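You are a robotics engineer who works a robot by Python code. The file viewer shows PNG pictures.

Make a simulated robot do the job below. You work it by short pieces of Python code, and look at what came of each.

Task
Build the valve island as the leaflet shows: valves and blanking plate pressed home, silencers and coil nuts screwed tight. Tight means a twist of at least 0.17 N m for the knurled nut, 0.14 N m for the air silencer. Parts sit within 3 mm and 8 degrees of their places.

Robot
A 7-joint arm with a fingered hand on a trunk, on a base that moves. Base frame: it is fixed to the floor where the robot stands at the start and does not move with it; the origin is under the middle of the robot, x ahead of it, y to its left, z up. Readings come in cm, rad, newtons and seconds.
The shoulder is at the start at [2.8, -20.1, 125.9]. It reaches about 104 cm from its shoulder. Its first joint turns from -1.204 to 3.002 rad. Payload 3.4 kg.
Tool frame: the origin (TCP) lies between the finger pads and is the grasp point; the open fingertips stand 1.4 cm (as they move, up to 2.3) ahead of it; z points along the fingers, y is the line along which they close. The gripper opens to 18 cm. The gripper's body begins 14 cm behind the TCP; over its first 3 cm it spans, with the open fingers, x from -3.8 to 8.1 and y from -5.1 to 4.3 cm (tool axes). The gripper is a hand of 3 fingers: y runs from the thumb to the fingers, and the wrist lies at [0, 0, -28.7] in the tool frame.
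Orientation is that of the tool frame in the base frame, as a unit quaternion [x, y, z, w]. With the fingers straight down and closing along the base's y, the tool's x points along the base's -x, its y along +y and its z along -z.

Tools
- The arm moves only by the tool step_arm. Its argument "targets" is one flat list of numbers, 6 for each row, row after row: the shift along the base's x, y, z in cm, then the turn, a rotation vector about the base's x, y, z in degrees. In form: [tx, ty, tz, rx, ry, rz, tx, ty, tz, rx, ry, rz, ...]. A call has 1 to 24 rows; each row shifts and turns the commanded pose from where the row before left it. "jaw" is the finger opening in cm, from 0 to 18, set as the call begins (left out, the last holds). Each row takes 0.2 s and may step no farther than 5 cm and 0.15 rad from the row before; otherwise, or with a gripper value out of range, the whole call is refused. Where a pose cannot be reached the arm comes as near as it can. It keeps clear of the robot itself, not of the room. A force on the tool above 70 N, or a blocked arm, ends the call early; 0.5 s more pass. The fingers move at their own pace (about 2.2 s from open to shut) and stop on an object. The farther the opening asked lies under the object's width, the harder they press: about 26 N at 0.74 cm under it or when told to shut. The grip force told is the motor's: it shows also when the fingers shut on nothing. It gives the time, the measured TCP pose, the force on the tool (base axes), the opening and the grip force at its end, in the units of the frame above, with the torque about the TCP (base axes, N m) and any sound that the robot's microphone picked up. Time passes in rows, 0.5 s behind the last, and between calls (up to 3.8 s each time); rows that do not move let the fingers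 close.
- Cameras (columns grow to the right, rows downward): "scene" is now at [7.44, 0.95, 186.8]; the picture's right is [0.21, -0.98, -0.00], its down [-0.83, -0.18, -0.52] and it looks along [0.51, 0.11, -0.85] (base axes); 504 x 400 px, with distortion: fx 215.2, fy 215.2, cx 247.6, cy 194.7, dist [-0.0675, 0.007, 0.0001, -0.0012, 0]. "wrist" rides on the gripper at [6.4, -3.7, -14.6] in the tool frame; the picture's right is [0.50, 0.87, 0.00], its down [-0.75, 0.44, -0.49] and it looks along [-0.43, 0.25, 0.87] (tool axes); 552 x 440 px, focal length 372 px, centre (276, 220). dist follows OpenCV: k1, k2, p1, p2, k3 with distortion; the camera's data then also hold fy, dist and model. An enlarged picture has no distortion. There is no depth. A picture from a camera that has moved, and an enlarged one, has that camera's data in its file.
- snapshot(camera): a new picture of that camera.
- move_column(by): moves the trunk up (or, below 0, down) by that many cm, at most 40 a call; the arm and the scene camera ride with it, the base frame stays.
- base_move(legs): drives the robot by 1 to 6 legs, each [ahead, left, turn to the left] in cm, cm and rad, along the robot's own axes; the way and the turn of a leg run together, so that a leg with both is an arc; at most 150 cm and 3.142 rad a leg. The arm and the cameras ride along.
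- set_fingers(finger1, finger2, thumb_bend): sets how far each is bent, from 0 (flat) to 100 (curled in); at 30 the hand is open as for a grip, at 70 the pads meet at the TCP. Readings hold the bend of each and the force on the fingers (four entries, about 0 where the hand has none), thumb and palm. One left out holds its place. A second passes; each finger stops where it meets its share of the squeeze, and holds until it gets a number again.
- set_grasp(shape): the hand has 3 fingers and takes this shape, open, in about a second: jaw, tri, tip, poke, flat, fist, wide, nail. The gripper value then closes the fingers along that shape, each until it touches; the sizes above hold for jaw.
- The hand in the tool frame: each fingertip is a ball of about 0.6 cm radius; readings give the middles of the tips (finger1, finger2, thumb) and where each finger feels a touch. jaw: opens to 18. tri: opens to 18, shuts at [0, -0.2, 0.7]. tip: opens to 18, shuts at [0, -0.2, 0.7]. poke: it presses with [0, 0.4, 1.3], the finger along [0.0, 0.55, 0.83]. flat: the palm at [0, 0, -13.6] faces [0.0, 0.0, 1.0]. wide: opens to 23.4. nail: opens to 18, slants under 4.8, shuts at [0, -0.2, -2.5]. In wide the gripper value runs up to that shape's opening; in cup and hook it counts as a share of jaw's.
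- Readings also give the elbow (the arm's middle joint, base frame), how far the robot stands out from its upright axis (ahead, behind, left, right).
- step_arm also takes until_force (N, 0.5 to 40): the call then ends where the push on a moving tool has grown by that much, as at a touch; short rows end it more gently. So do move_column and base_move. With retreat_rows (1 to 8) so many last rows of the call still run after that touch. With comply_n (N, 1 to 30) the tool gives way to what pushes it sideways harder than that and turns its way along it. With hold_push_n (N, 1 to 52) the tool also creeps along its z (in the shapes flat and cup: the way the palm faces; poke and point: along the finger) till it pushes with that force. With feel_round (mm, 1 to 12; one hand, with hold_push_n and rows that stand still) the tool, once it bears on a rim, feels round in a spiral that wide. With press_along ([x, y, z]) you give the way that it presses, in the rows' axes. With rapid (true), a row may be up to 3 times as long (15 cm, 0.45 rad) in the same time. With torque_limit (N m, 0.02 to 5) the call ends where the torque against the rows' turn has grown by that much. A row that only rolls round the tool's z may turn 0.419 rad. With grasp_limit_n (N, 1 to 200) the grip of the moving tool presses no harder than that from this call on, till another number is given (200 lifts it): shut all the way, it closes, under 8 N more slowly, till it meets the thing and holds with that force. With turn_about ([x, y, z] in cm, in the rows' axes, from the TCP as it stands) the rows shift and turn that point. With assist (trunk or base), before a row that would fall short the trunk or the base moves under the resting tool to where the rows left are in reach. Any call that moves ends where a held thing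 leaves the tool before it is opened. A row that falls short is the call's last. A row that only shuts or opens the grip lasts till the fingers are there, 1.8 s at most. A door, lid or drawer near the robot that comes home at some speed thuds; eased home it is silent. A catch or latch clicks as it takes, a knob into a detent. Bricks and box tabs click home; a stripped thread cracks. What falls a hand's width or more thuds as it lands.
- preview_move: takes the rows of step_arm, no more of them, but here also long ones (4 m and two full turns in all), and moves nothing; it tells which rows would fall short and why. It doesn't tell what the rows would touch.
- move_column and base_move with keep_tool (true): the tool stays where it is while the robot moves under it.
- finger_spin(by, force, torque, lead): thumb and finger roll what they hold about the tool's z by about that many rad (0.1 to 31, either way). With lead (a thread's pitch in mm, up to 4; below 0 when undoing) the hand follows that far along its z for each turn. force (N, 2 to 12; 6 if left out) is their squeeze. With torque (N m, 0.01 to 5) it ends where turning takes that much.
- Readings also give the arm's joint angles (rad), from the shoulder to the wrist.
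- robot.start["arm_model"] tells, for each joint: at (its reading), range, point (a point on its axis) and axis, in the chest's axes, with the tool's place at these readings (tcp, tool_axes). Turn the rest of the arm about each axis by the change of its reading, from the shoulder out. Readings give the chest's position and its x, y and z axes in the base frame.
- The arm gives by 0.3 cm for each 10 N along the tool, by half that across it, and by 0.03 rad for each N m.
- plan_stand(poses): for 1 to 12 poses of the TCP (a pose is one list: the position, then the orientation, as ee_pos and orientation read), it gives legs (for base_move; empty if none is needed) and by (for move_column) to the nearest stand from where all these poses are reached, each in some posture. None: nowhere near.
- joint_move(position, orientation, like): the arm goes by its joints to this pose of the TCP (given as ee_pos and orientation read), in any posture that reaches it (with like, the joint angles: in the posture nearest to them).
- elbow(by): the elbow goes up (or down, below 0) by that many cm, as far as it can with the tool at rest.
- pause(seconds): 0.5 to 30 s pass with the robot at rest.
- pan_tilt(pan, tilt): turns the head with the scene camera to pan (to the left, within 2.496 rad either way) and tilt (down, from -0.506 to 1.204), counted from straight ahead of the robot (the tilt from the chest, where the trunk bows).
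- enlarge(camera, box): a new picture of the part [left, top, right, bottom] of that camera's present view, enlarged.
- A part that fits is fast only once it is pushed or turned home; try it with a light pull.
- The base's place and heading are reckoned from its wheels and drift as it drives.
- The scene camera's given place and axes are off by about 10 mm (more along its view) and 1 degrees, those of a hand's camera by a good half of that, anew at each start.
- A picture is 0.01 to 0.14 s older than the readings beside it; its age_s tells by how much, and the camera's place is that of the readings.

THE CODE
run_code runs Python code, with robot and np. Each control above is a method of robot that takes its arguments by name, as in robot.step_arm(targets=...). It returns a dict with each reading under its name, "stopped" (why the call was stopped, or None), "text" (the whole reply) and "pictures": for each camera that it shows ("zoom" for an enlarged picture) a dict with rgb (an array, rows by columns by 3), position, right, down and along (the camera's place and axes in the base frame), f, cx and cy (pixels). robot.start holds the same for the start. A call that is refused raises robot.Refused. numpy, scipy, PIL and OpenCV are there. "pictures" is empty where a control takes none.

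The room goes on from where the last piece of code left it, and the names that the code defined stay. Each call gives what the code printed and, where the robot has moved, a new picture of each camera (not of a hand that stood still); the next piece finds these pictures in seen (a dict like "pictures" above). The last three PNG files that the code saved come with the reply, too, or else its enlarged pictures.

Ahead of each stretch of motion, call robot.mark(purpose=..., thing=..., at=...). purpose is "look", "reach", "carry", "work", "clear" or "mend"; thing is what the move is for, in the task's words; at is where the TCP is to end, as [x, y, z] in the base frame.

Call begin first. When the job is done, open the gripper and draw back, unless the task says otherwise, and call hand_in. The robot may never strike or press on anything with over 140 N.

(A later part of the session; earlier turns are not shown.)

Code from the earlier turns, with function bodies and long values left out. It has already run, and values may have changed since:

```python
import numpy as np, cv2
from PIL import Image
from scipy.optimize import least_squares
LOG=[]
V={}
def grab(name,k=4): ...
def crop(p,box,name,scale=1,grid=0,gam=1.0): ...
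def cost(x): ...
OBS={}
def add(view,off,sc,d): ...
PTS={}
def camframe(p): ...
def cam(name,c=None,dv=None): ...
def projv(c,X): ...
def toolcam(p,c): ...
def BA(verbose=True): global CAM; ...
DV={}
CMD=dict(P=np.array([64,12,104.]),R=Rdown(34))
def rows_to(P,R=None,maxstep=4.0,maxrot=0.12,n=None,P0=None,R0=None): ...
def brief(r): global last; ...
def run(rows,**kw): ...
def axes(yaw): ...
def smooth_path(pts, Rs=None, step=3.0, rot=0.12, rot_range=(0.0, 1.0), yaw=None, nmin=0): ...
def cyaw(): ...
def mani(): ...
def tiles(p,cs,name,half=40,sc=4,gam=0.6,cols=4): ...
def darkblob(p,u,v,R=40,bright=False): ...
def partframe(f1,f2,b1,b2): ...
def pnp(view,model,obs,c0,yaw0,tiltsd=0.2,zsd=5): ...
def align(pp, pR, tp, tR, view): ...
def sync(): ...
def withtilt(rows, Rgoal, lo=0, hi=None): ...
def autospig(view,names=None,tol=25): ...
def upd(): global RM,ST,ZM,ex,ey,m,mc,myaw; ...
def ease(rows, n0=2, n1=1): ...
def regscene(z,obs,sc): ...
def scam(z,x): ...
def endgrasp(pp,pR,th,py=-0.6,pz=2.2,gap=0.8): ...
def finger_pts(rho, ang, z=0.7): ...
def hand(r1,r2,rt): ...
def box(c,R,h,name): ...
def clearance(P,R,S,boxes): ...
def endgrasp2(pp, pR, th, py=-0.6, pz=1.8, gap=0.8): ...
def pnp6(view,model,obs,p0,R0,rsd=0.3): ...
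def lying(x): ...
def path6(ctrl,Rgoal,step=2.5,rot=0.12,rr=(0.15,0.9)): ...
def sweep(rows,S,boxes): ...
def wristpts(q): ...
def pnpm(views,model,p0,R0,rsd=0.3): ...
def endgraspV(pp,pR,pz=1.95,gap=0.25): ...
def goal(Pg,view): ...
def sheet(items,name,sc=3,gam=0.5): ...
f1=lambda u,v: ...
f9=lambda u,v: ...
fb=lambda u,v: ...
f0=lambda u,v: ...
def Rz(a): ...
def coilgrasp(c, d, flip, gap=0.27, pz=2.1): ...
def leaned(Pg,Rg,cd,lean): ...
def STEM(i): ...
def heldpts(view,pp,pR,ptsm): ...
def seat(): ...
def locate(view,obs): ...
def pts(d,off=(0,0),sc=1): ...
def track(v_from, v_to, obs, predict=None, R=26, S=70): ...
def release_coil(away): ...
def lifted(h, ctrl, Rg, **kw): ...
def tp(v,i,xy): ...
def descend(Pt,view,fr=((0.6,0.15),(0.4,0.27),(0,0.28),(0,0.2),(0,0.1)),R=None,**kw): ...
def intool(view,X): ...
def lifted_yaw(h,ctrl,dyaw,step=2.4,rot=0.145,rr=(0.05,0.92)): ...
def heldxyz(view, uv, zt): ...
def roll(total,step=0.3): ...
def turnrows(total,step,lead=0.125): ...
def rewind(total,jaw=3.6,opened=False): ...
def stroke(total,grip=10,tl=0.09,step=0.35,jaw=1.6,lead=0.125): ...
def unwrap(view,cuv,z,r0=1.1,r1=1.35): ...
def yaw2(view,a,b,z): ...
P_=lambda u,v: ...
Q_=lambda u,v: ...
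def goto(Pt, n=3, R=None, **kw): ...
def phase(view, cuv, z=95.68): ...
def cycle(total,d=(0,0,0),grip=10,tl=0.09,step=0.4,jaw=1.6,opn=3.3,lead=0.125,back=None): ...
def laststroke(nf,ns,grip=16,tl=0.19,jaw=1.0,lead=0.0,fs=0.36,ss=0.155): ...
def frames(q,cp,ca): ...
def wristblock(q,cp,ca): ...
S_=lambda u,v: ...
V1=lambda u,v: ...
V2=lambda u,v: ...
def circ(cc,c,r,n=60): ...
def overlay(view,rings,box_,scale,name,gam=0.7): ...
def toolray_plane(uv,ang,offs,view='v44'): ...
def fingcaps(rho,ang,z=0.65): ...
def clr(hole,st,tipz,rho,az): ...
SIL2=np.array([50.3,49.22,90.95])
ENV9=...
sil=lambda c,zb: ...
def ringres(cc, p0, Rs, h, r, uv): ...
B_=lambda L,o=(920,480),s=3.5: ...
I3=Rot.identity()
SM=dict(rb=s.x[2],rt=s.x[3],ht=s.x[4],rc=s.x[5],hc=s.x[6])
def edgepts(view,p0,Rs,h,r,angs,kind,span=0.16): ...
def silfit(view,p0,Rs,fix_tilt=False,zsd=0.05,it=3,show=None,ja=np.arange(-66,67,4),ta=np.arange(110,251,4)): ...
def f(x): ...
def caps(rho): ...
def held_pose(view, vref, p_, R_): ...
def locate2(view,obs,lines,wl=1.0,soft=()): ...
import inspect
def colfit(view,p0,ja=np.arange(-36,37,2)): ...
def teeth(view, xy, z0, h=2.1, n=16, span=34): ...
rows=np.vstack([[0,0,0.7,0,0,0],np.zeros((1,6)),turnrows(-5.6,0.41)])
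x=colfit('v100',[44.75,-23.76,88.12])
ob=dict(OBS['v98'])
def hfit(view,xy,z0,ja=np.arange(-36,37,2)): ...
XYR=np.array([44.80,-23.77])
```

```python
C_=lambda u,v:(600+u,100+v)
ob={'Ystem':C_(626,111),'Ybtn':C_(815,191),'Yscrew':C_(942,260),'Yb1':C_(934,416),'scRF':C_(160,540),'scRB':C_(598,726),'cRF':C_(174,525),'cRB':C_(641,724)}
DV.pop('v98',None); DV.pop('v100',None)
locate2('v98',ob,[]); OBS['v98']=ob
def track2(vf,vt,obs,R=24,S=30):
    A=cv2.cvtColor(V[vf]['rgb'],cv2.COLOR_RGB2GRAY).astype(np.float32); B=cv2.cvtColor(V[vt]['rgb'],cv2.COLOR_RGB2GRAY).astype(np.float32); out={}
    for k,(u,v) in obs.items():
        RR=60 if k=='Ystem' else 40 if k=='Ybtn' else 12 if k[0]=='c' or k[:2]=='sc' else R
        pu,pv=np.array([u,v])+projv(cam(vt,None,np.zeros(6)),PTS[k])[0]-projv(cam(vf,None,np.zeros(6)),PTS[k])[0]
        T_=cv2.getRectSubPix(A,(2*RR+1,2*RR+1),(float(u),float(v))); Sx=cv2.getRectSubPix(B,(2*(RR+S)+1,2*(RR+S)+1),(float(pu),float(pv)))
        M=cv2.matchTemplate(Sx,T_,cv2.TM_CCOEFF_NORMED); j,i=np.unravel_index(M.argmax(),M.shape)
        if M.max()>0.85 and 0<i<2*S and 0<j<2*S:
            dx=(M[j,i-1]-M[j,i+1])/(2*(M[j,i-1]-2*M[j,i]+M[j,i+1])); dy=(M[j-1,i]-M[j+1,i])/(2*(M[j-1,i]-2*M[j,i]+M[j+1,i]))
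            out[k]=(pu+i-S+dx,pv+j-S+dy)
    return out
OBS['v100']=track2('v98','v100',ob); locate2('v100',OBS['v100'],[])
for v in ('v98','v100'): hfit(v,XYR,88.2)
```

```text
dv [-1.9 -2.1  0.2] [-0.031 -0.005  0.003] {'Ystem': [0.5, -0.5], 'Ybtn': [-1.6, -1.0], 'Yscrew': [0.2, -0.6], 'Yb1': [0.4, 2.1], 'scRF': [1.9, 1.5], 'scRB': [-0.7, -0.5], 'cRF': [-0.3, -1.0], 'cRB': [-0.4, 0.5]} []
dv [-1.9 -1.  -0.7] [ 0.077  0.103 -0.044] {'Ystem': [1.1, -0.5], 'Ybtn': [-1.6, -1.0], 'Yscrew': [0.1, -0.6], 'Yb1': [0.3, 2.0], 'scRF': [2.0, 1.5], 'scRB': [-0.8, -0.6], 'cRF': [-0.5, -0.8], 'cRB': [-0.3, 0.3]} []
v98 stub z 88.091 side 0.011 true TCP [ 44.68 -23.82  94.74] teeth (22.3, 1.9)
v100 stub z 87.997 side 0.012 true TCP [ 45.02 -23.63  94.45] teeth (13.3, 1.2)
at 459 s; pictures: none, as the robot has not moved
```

```python
def topstroke(d=(0,0),total=5.6,push=14,tl=0.12,dz=-0.35):
    rows=np.vstack([np.tile([d[0]/2,d[1]/2,dz/2,0,0,0],(2,1)),np.zeros((2,6)),turnrows(total,0.4,lead=0)])
    return run(rows,hold_push_n=push,torque_limit=tl)
def toprewind(total=5.6,up=0.75,d=(0,0)):
    rows=np.vstack([[0,0,up,0,0,0],np.zeros((1,6)),turnrows(-total,0.41)]); rows[2:,:2]+=np.array(d)/(len(rows)-2)
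    return run(rows,torque_limit=0.15)
r=topstroke((-0.15,-0.12))
grab('v101'); colfit('v101',[44.75,-23.76,87.9])
if not r['stopped']:
    r=toprewind()
    grab('v102'); OBS['v102']=track2('v98','v102',OBS['v98']); locate2('v102',OBS['v102'],[]); hfit('v102',XYR,87.9)
    crop(V['v102'],(600,100,1600,1200),'a.png',1,gam=0.7)
```

```text
t 463.8 pos [44.77, -23.75, 94.26] yaw -56.5 tilt [0.47 0.14] F [0.4, 0.4, 12.5] M [0.01, 0.0, 0.03] gap 0.01 grip 9.2
   tips [[0.46, 0.1, 0.66], [-0.37, 0.14, 0.72], [0.06, -0.54, 0.78]] ff [0.0, 0.0, 0.0, 0.0, 0.0, 0.0] q [0.773, 2.005, -1.157, 1.974, -1.405, 1.121, 2.752]
   >> joints allow a turn about the tool's z of: [0.175, -5.76]
   stopped: None
axis [ 44.93  -23.654] minus TCP [0.16  0.096] n 37 rms 0.0024
t 467.6 pos [44.68, -23.92, 94.4] yaw -96.2 tilt [-0.01 -0.16] F [0.5, 0.2, 0.7] M [-0.01, 0.05, -0.01] gap 0.01 grip 8.4
   tips [[0.41, 0.18, 0.67], [-0.37, 0.14, 0.72], [0.06, -0.54, 0.78]] ff [0.0, 0.0, 0.0, 0.0, 0.1, 0.0] q [0.969, 1.976, -1.258, 1.977, -1.463, 1.232, -2.82]
   >> joints allow a turn about the tool's z of: [5.76, -0.175]
dv [-1.7 -0.6  0.3] [ 0.026  0.114 -0.068] {'Ystem': [0.9, -0.2], 'Ybtn': [-1.5, -0.8], 'Yscrew': [0.2, -1.2], 'Yb1': [0.2, 2.0], 'scRF': [1.7, 1.4], 'scRB': [-0.9, -0.7], 'cRF': [-0.1, -0.6], 'cRB': [-0.4, 0.3]} []
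v102 stub z 87.886 side 0.012 true TCP [ 44.71 -23.81  94.33] teeth (18.5, 1.8)
at 468 s; pictures: scene, wrist, a.png
```

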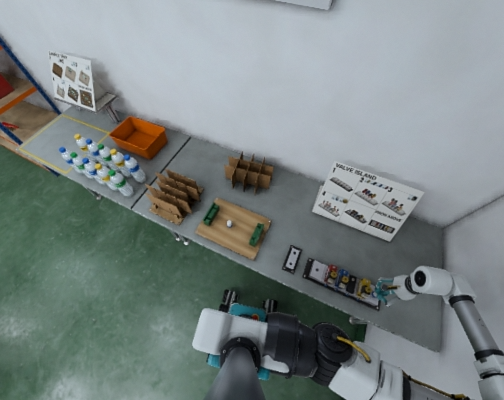

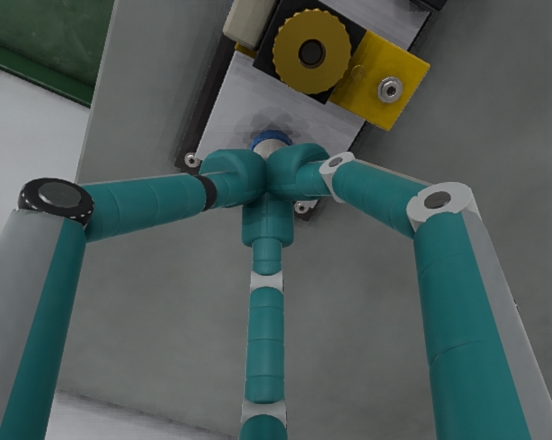

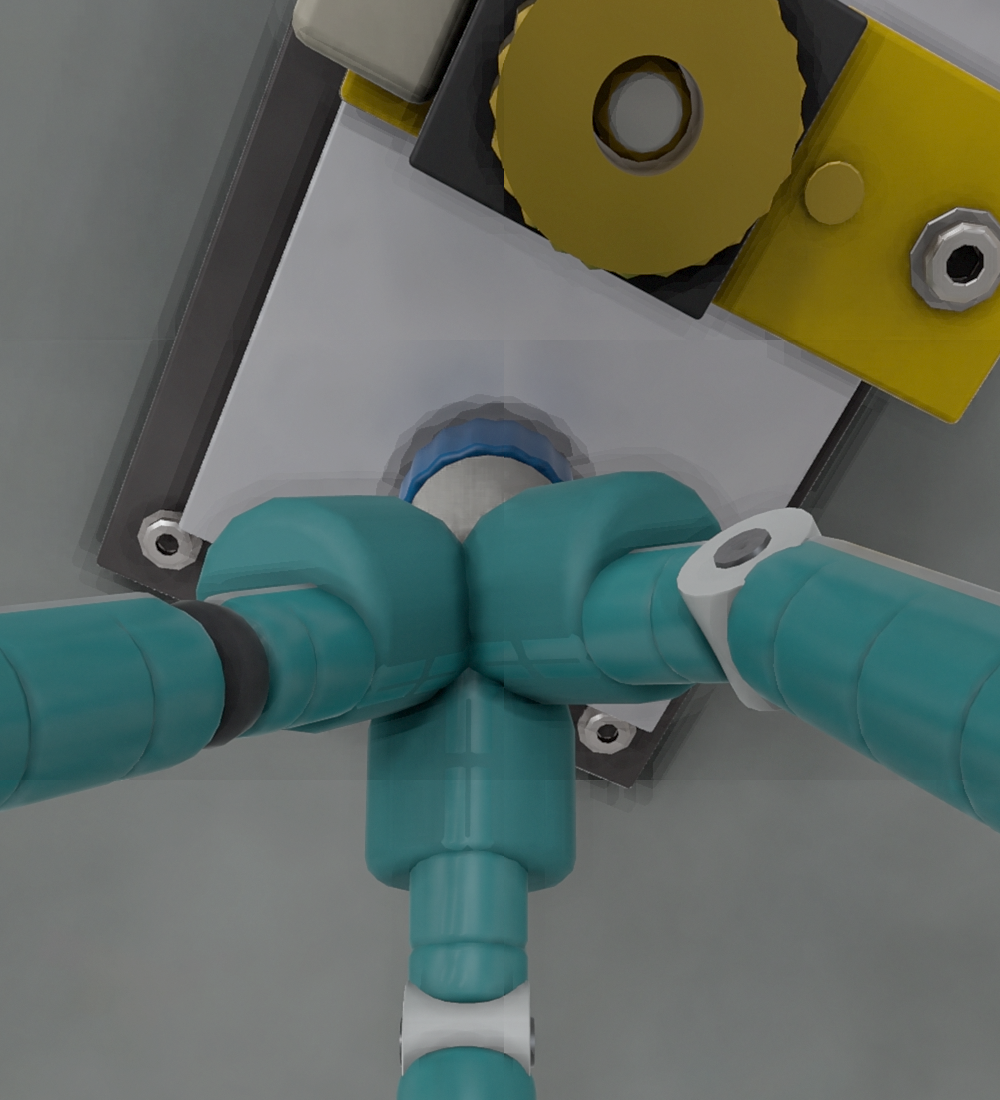

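```python
print([ (x['time'],x['elbow']) for x in LOG[-5:]])
r=topstroke((0.08,0.02))
grab('v103'); colfit('v103',[44.75,-23.76,87.78]); print(r['elbow'])
if not r['stopped']:
    r=toprewind()
    grab('v104'); OBS['v104']=track2('v98','v104',OBS['v98']); locate2('v104',OBS['v104'],[]); hfit('v104',XYR,87.8)
    crop(V['v104'],(600,100,1600,1200),'a.png',1,gam=0.7); print(r['elbow'])
```

```text
[(449.7, [10.73, -34.41, 128.46]), (455.3, [12.09, -34.02, 133.19]), (459.1, [11.69, -33.96, 132.36]), (463.8, [12.99, -33.11, 138.22]), (467.6, [12.24, -33.56, 134.93])]
t 472.4 pos [44.7, -23.87, 94.14] yaw -56.7 tilt [0.31 0.09] F [-0.4, -1.9, 12.7] M [0.02, 0.02, 0.02] gap 0.01 grip 9.2
   tips [[0.42, 0.15, 0.76], [-0.37, 0.14, 0.72], [0.06, -0.54, 0.78]] ff [0.0, 0.0, 0.0, 0.0, 0.0, 0.0] q [0.457, 2.093, -1.0, 1.977, -1.274, 0.948, 2.704]
   >> joints allow a turn about the tool's z of: [1.396, -5.76]
   stopped: None
axis [ 44.814 -23.823] minus TCP [0.114 0.047] n 37 rms 0.003
[15.71, -31.11, 142.96]
t 476.4 pos [44.71, -23.8, 94.48] yaw -96.0 tilt [0.09 0.24] F [0.6, 0.2, -0.2] M [0.01, -0.02, 0.0] gap 0.01 grip 8.7
   tips [[0.4, 0.14, 0.71], [-0.37, 0.14, 0.72], [0.06, -0.54, 0.78]] ff [0.0, 0.0, 0.0, 0.0, 0.1, 0.1] q [0.853, 1.99, -1.194, 1.976, -1.429, 1.175, -2.829]
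   >> joints allow a turn about the tool's z of: [6.283, -0.175]
dv [-2.3 -0.9  0.6] [-0.019 -0.02   0.003] {'Ystem': [0.7, -0.2], 'Ybtn': [-1.5, -0.9], 'Yscrew': [0.2, -1.1], 'Yb1': [0.3, 2.0], 'scRF': [1.8, 1.5], 'scRB': [-0.8, -0.6], 'cRF': [-0.4, -0.6], 'cRB': [-0.4, 0.5]} []
v104 stub z 87.776 side 0.009 true TCP [ 44.69 -23.82  94.48] teeth (4.7, 1.2)
[12.98, -33.15, 136.82]
at 476 s; pictures: scene, wrist, a.png
```

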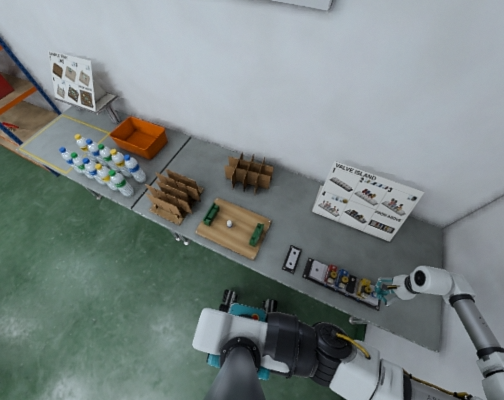

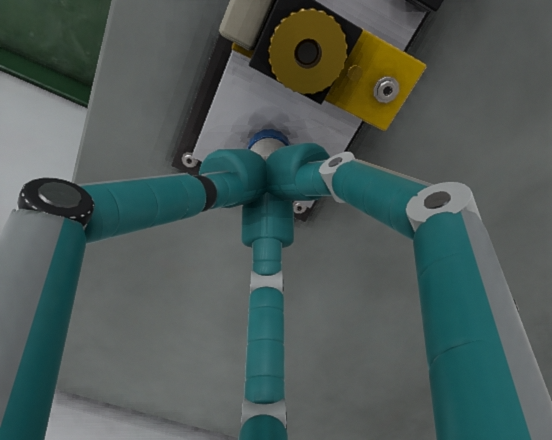

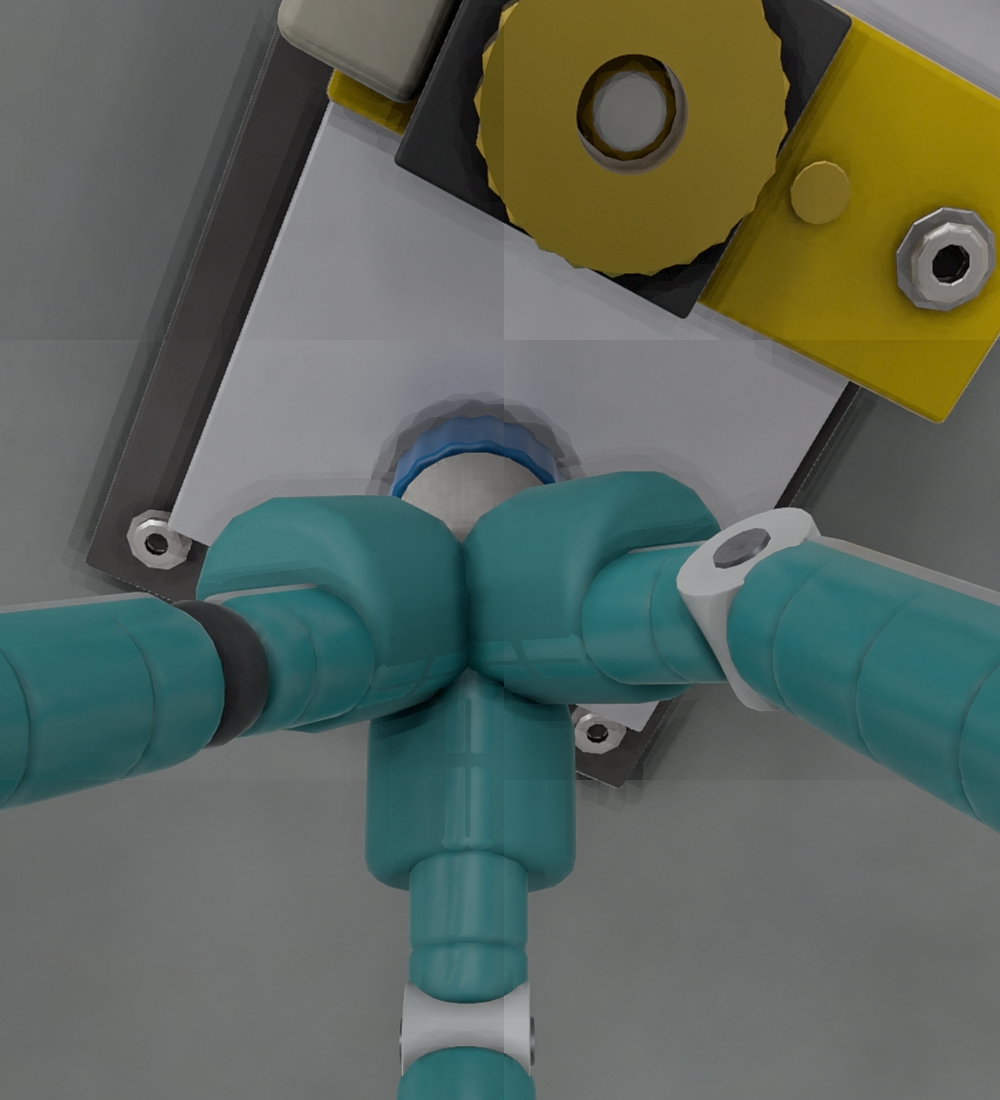

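```python
r=topstroke((0.08,0.02),dz=-0.5,tl=0.09)
grab('v105'); colfit('v105',[44.75,-23.76,87.67]); print(r['elbow'])
crop(V['v105'],(600,100,1900,1200),'a.png',1,gam=0.7); crop(V['v99'],(600,100,1900,1200),'b.png',1,gam=0.7)
```

```text
t 481.0 pos [44.94, -23.88, 94.04] yaw -56.8 tilt [-0.15  0.21] F [-1.9, -0.3, 11.8] M [0.0, 0.04, -0.01] gap 0.01 grip 9.1
   tips [[0.51, 0.13, 0.74], [-0.32, 0.26, 0.69], [0.06, -0.54, 0.78]] ff [0.0, 0.1, 0.1, 0.1, 0.0, 0.0] q [0.248, 2.168, -0.934, 1.979, -1.145, 0.81, 2.634]
   >> joints allow a turn about the tool's z of: [1.396, -5.76]
   stopped: None
axis [ 44.788 -23.805] minus TCP [-0.152  0.075] n 37 rms 0.0026
[18.28, -29.35, 146.71]
at 481 s; pictures: scene, wrist, a.png, b.png
```

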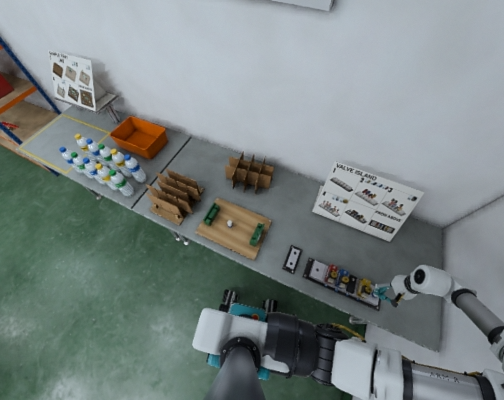

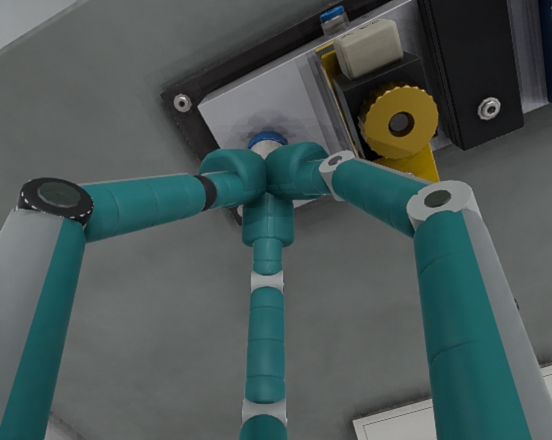

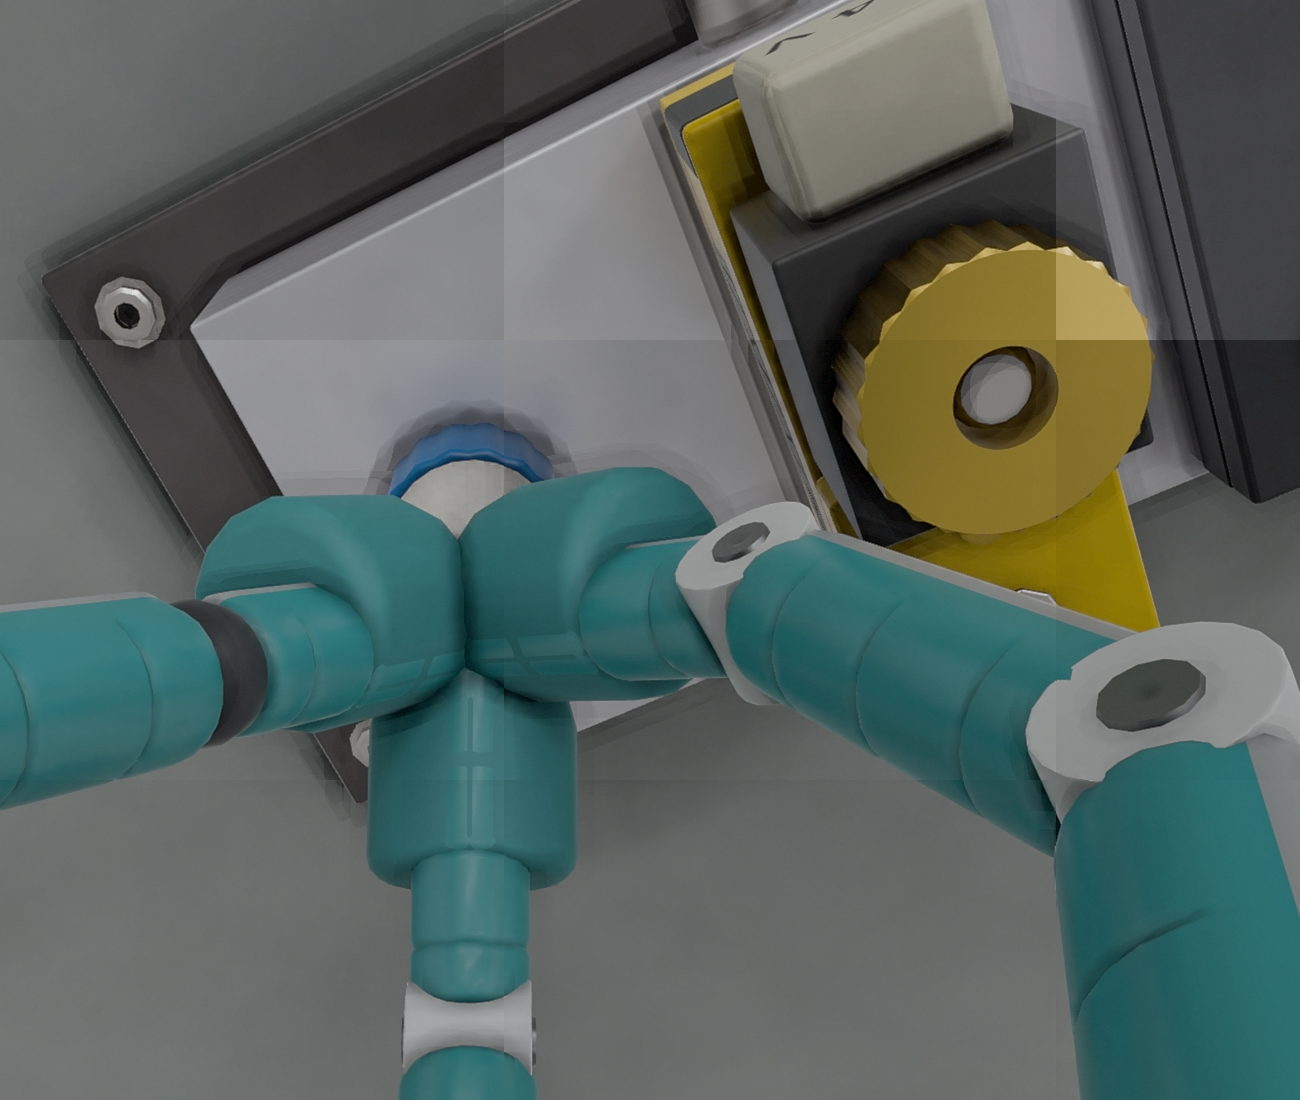

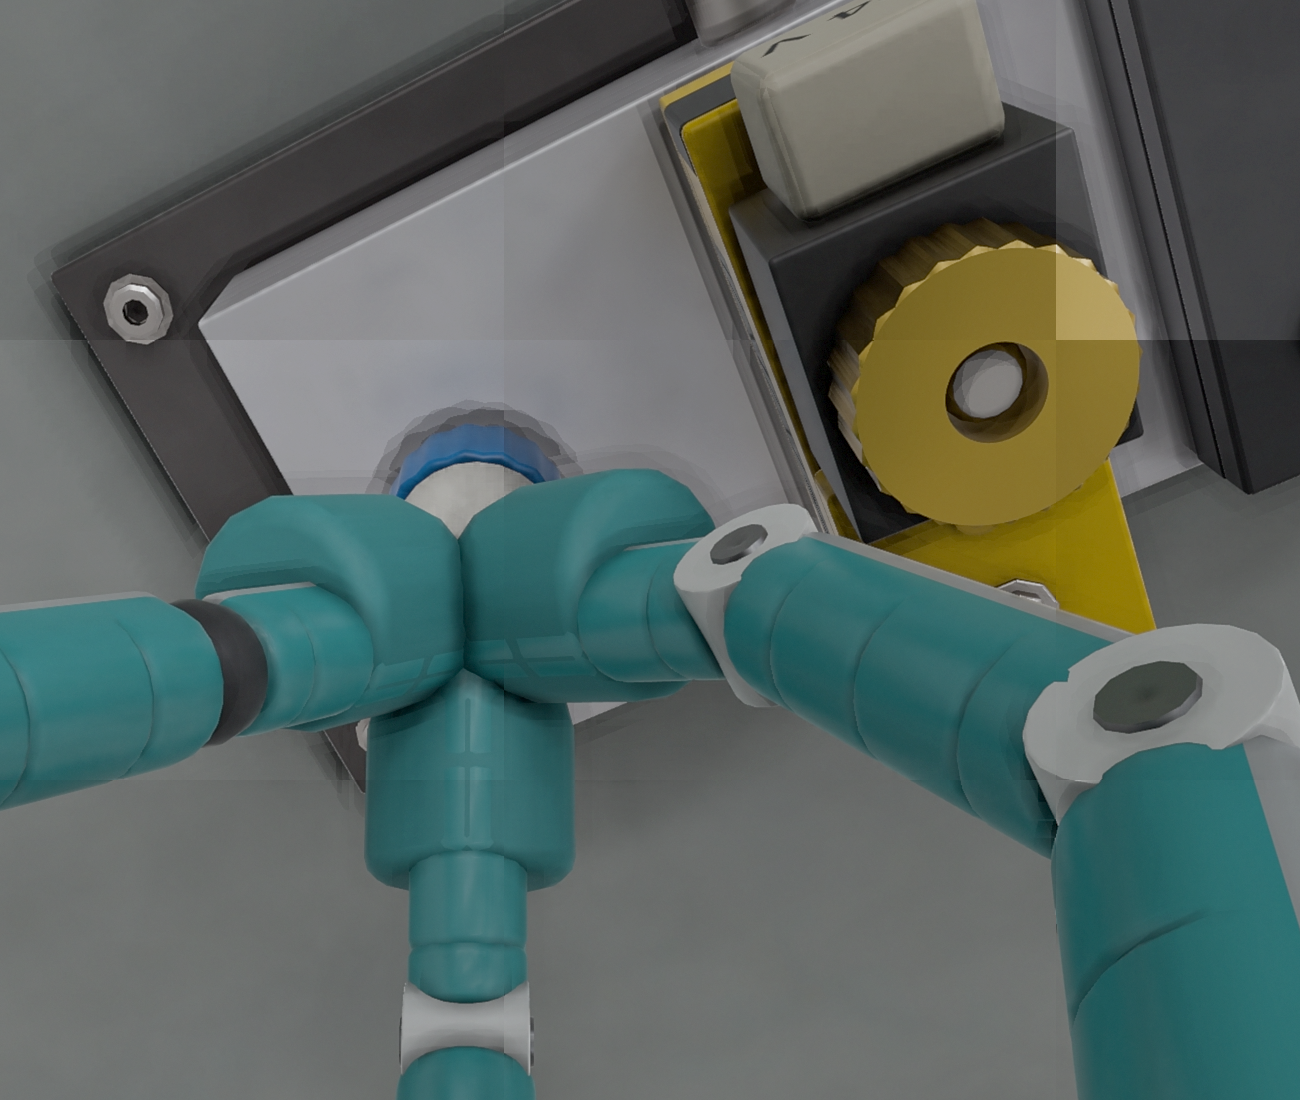

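```python
r=toprewind(d=(-0.06,0.0))
grab('v106'); OBS['v106']=track2('v98','v106',OBS['v98']); locate2('v106',OBS['v106'],[]); hfit('v106',XYR,87.7)
Pt=V['v106']['P']+DV['v106'][3:]; d=np.clip((XYR+[0,-0.05]-Pt[:2])*0.7,-0.15,0.15); print(d)
if not r['stopped']:
    r=topstroke(d,dz=-0.5,tl=0.07,push=18)
    grab('v107'); crop(V['v107'],(600,100,1900,1200),'a.png',1,gam=0.7)
```

```text
t 484.8 pos [44.84, -23.78, 94.16] yaw -96.5 tilt [ 0.16 -0.01] F [0.1, -0.4, 0.2] M [0.0, -0.02, 0.0] gap 0.01 grip 8.8
   tips [[0.54, 0.2, 0.68], [-0.34, 0.25, 0.72], [0.06, -0.54, 0.78]] ff [0.0, 0.0, 0.1, 0.0, 0.0, 0.1] q [0.773, 2.002, -1.148, 1.979, -1.41, 1.134, -2.826]
   >> joints allow a turn about the tool's z of: [6.283, -0.175]
dv [-2.9  0.5 -0.7] [ 0.023 -0.015  0.119] {'Ystem': [1.0, -0.3], 'Ybtn': [-0.9, -0.9], 'Yscrew': [0.1, -1.1], 'Yb1': [0.2, 1.9], 'scRF': [2.0, 1.1], 'scRB': [-0.9, -0.6], 'cRF': [-1.4, 0.1], 'cRB': [-0.5, 0.4]} []
v106 stub z 87.677 side 0.010 true TCP [ 44.86 -23.79  94.28] teeth (18.1, 1.7)
[-0.044 -0.018]
t 489.5 pos [44.88, -23.97, 94.03] yaw -56.5 tilt [ 0.26 -0.01] F [-1.9, -2.5, 20.3] M [-0.04, 0.07, 0.1] gap 0.01 grip 9.0
   tips [[0.53, -0.02, 0.65], [-0.35, 0.38, 0.53], [0.06, -0.54, 0.78]] ff [0.0, 0.0, 0.0, 0.1, 0.0, 0.1] q [0.086, 2.26, -0.913, 1.997, -0.993, 0.667, 2.525]
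   >> joints allow a turn about the tool's z of: [1.396, -5.76]
   stopped: None
at 489 s; pictures: scene, wrist, a.png
```

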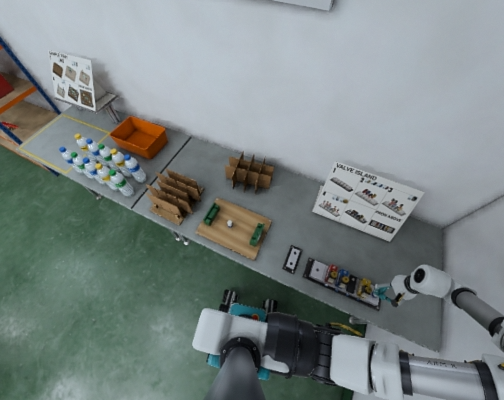

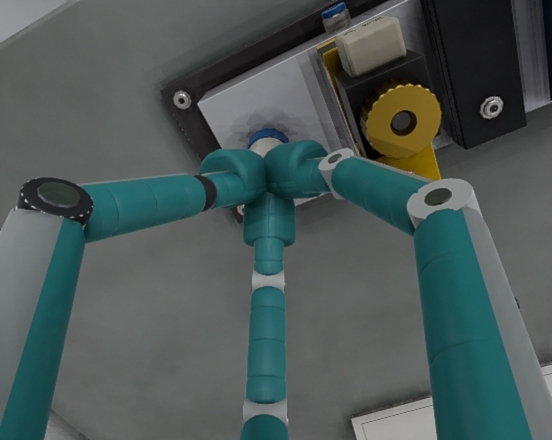

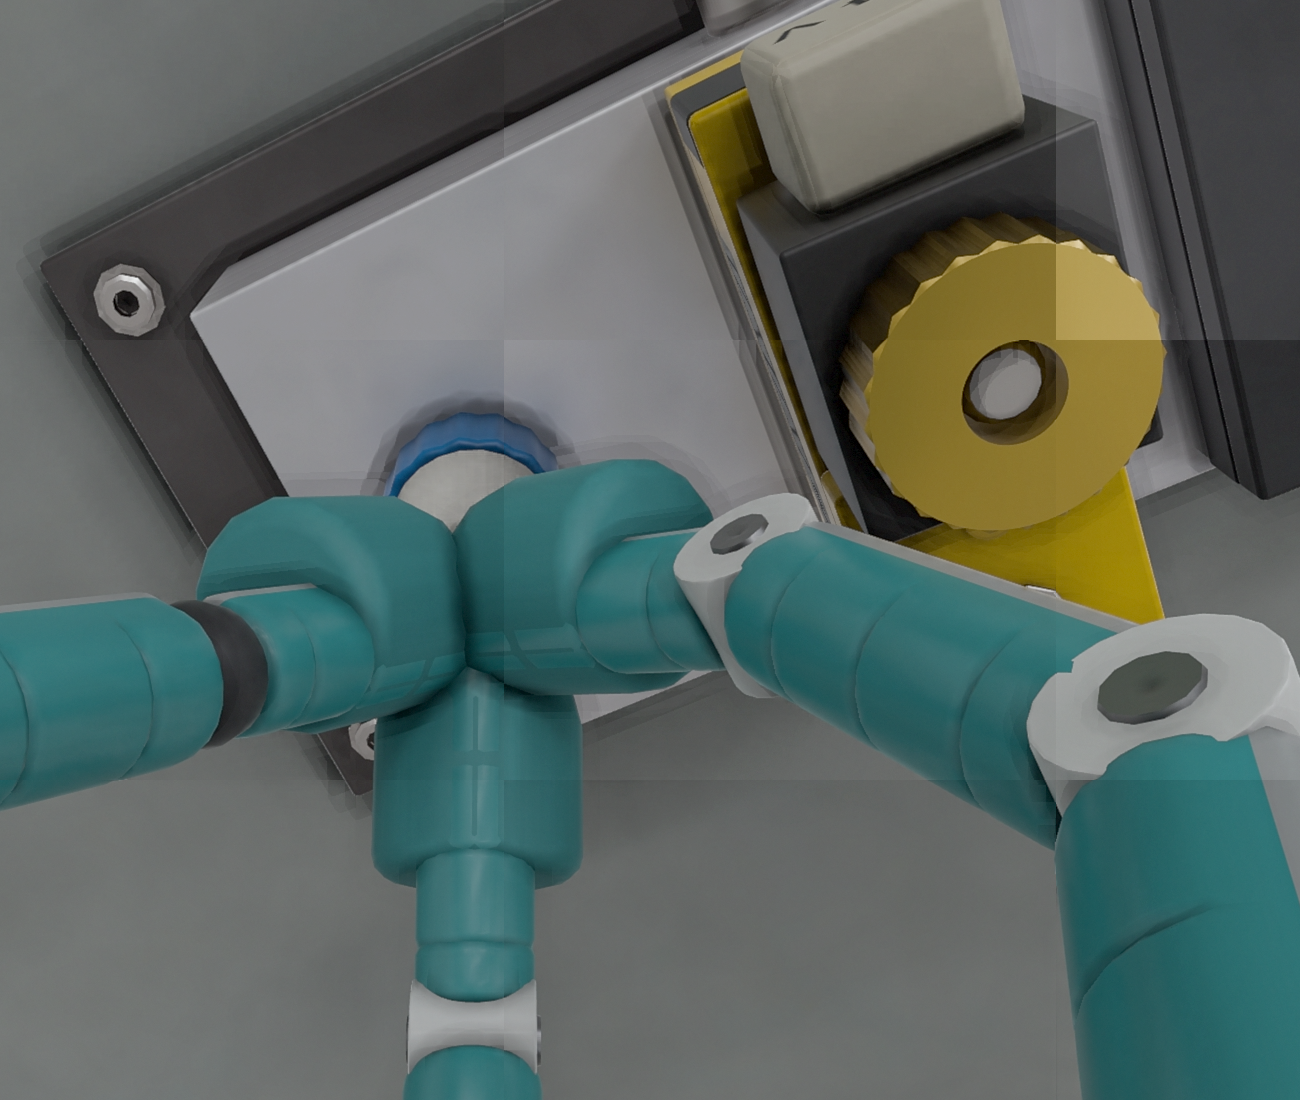

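```python
robot.mark(purpose='reach',thing='air silencer',at=[44.8,-23.8,92.2])
r=toprewind(total=np.radians(85),up=0.85,d=(-0.03,0.05))
grab('v108'); crop(V['v108'],(300,100,1900,1200),'a.png',0.8,gam=0.7); x=colfit('v108',[44.75,-23.76,87.61]); print(teeth('v108',x,87.61), CMD['P'], cyaw())
```

```text
t 491.2 pos [44.83, -23.83, 94.01] yaw 27.7 tilt [-0.19  0.31] F [0.1, 0.8, -0.7] M [0.01, -0.05, 0.01] gap 0.01 grip 8.3
   tips [[0.53, 0.04, 0.67], [-0.28, 0.33, 0.69], [0.06, -0.54, 0.78]] ff [0.0, 0.0, 0.1, 0.0, 0.0, 0.1] q [0.346, 2.133, -0.958, 1.983, -1.211, 0.88, 1.203]
   >> joints allow a turn about the tool's z of: [2.793, -4.189]
axis [ 44.933 -23.682] minus TCP [0.103 0.148] n 37 rms 0.002
(17.5, 2.0) [ 44.85 -23.92  94.88] 28.143634726739194
at 491 s; pictures: scene, wrist, a.png
```

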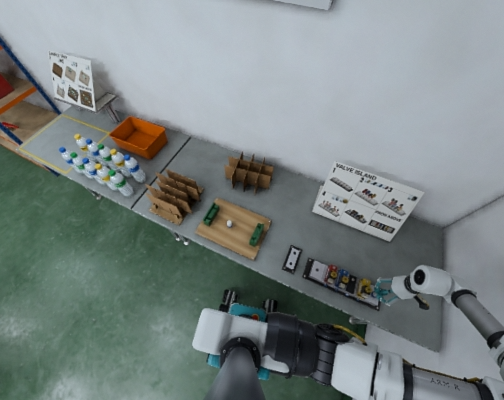

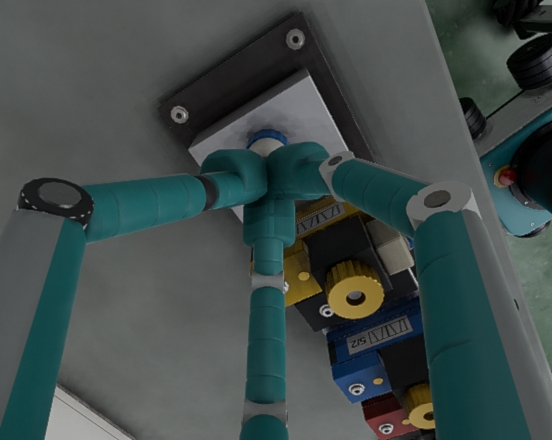

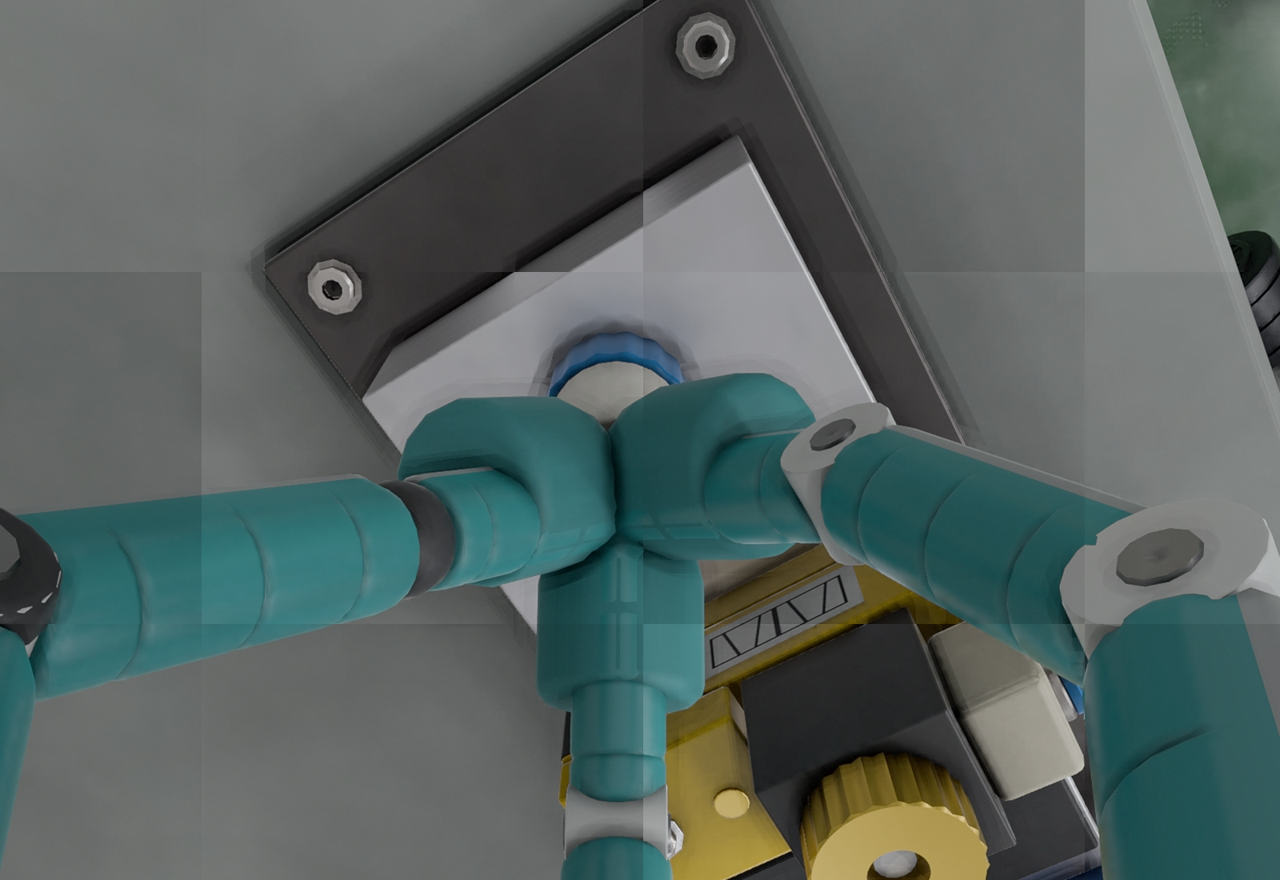

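```python
rows=np.vstack([np.zeros((1,6)),np.tile([0.07/4,0.09/4,-1.85/4,0,0,0],(4,1))])
r=run(rows,jaw=2.9,until_force=4)
grab('v109'); crop(V['v109'],(500,100,1900,1300),'a.png',0.8,gam=0.7); s109,R109=silfit('v109',[44.85,-23.75,87.62],I3,zsd=0.15); print(teeth('v109',s109[:2],s109[2]))
```

```text
t 493.3 pos [44.89, -23.69, 92.3] yaw 27.7 tilt [-0.19  0.31] F [0.0, -0.2, -0.3] M [-0.01, -0.03, -0.02] gap 2.81 grip 0.1
   tips [[1.78, 1.0, 0.74], [-1.79, 1.05, 0.68], [0.05, -2.15, 0.74]] ff [0.0, 0.0, 0.0, 0.0, 0.0, 0.0] q [0.321, 2.101, -0.962, 1.976, -1.243, 0.853, 1.223]
   >> joints allow a turn about the tool's z of: [2.967, -4.189]
stub end [ 44.911 -23.666  87.668] axis tilt [0.823 1.224] n 34 24 rms 0.0023 sd [0.008 0.007 0.114] [0.84 0.55]
(17.1, 1.2)
at 493 s; pictures: scene, wrist, a.png
```

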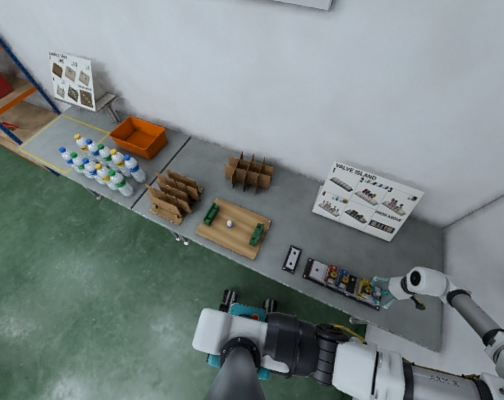

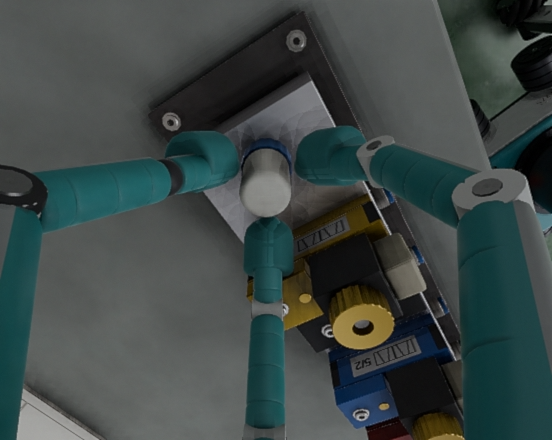

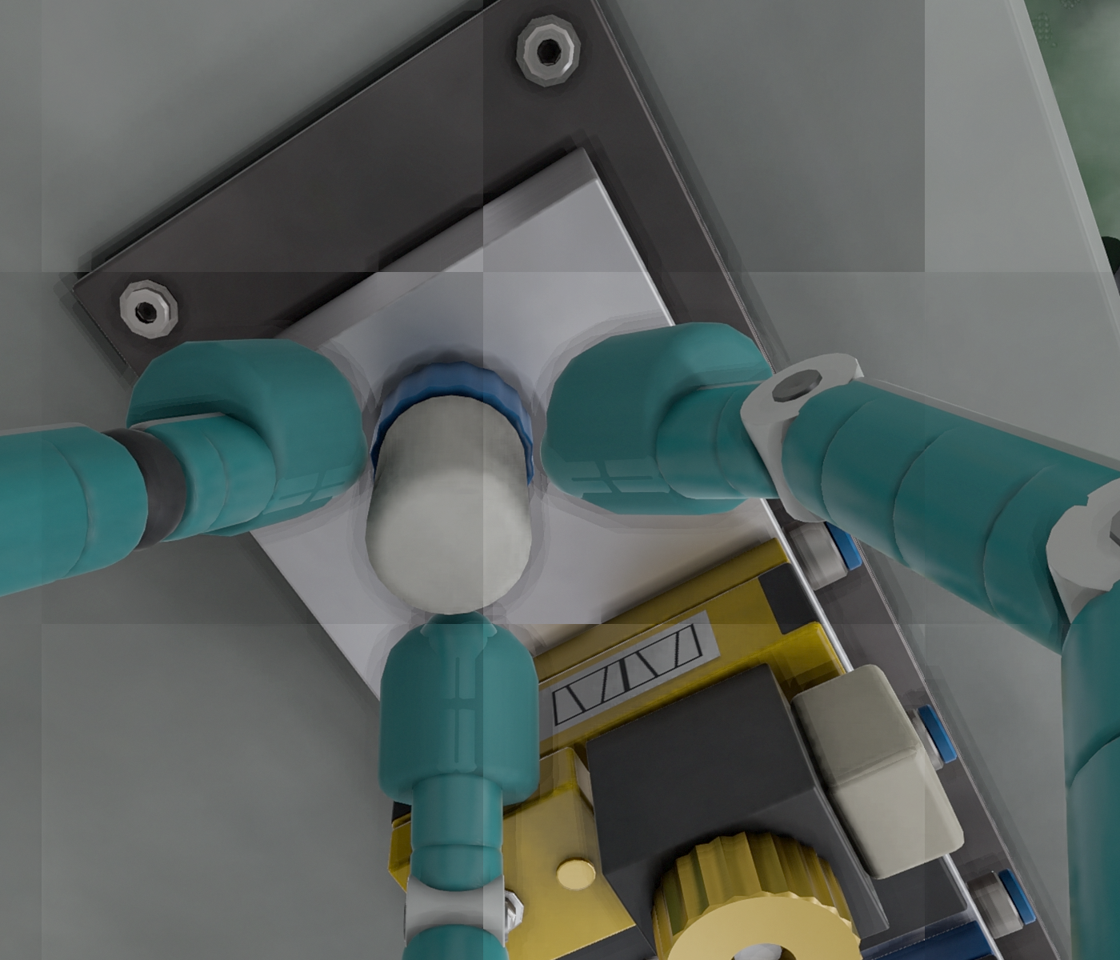

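```python
robot.mark(purpose='work',thing='air silencer',at=[44.85,-23.72,92.25])
rows=[[0]*6]*3+[[0,0,0,0,0,-np.degrees(0.1)]]*7
r=run(rows,jaw=1.0,grasp_limit_n=14,torque_limit=0.18)
r=robot.pause(seconds=0.5); brief(r)
grab('v110'); crop(V['v110'],(500,100,1900,1300),'a.png',0.8,gam=0.7); x=colfit('v110',[44.85,-23.72,87.64]); print(teeth('v110',x,87.64))
```

```text
t 496.2 pos [44.99, -23.75, 92.09] yaw -2.9 tilt [-0.22  0.23] F [2.6, -1.8, 0.8] M [-0.03, 0.01, 0.22] gap 1.95 grip 14.0
   tips [[1.47, 0.56, 0.71], [-1.08, 0.82, 0.63], [-0.02, -1.47, 0.64]] ff [13.9, 12.6, 0.0, 0.1, 15.6, 0.0] q [0.241, 2.133, -0.932, 1.976, -1.192, 0.801, 1.731]
   >> touch: [[1.1, 0.39, 0.75], [-0.73, 0.63, 0.6], [0.03, -1.16, 0.67]]
   >> joints allow a turn about the tool's z of: [2.443, -4.712]
   >> stopped in row 9: the torque grew by the amount asked; the commanded pose is now the measured one
   stopped: stopped in row 9: the torque grew by the amount asked; the commanded pose is now the measured one
t 496.7 pos [44.98, -23.74, 92.1] yaw -2.5 tilt [-0.23  0.12] F [1.2, -2.0, 2.4] M [-0.04, -0.02, 0.17] gap 1.95 grip 14.3
   tips [[1.47, 0.56, 0.71], [-1.08, 0.82, 0.63], [-0.02, -1.47, 0.64]] ff [13.5, 12.7, 0.0, 0.0, 15.7, 0.0] q [0.241, 2.131, -0.932, 1.976, -1.194, 0.801, 1.724]
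   >> mean force: [2.34, -0.76, 1.26]
   >> touch: [[1.12, 0.46, 0.72], [-0.79, 0.57, 0.55], [-0.03, -1.22, 0.63]]
axis [ 44.833 -23.674] minus TCP [-0.147  0.066] n 37 rms 0.0023
(3.5, 2.2)
at 497 s; pictures: scene, wrist, a.png
```

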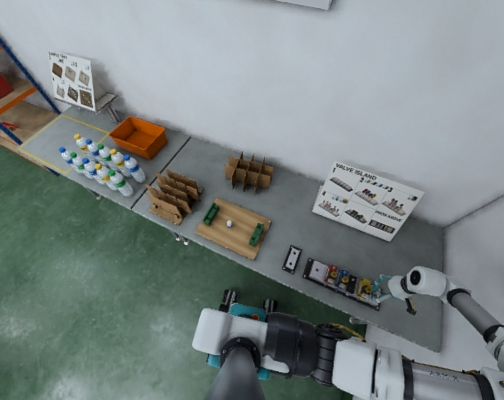

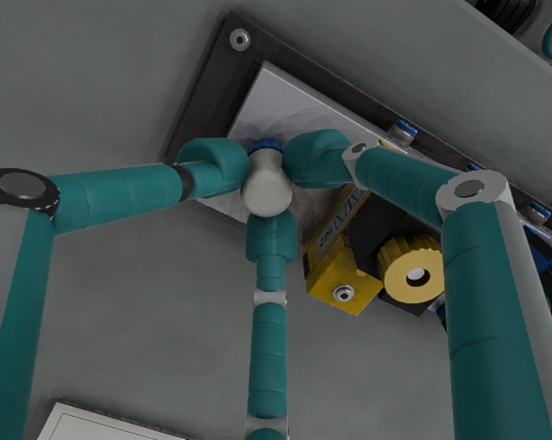

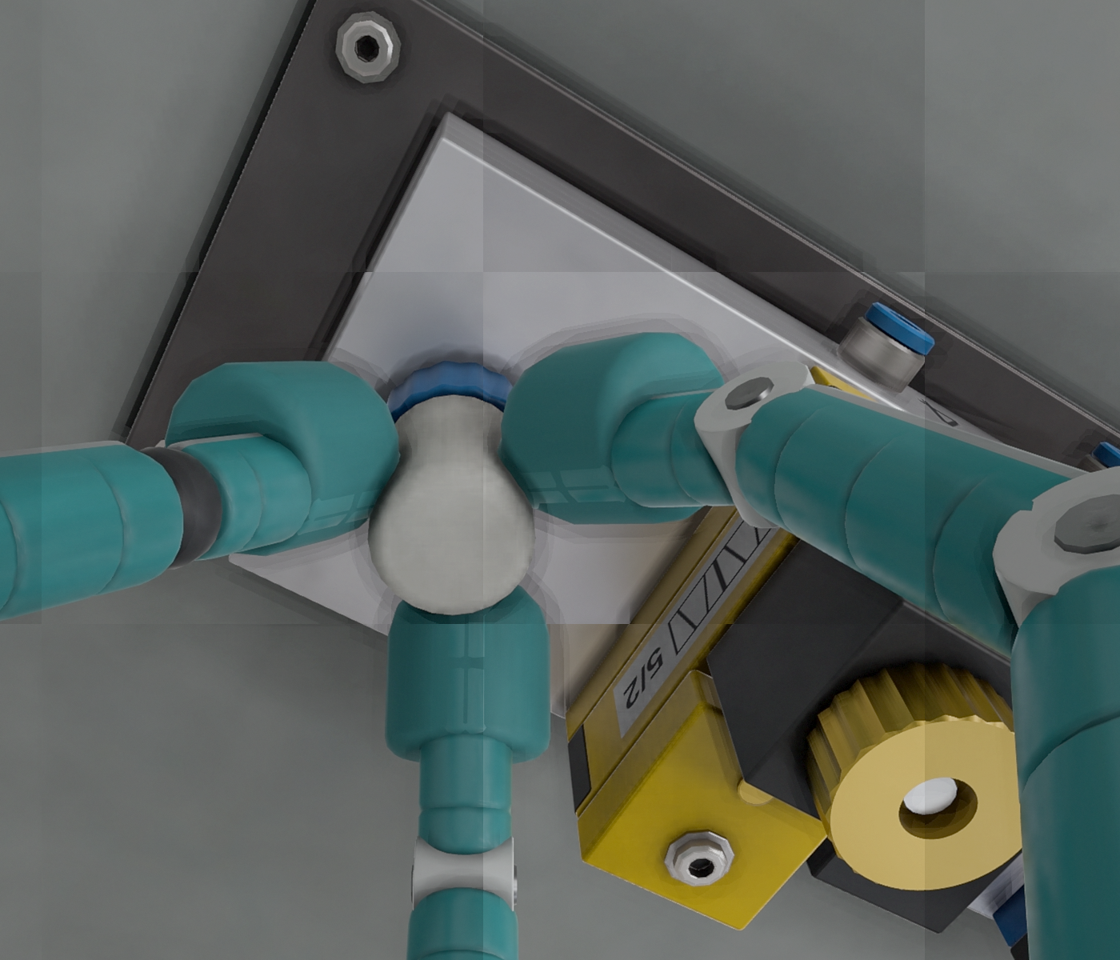

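```python
z=robot.enlarge(camera='scene',box=[170,170,320,290])['pictures']['zoom']; Image.fromarray(z['rgb']).resize((1008,800),Image.BICUBIC).save('b.png')
sync()
H2=SIL2+[0,0,2.8]
for dyaw in (100,140,170):
    rows=lifted_yaw(5.5,[[47,-23.5,103],[52,10,104],[51,49,106],H2],dyaw,step=4.9,rot=0.148,rr=(0.02,0.95))
    print(dyaw,len(rows),np.linalg.norm(rows[:,:3],axis=1).max())
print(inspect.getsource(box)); print(ENV9 if isinstance(ENV9,dict) and len(ENV9)<30 else type(ENV9))
```

```text
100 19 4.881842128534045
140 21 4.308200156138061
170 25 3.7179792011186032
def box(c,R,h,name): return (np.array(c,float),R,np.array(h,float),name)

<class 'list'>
at 497 s; pictures: b.png
```

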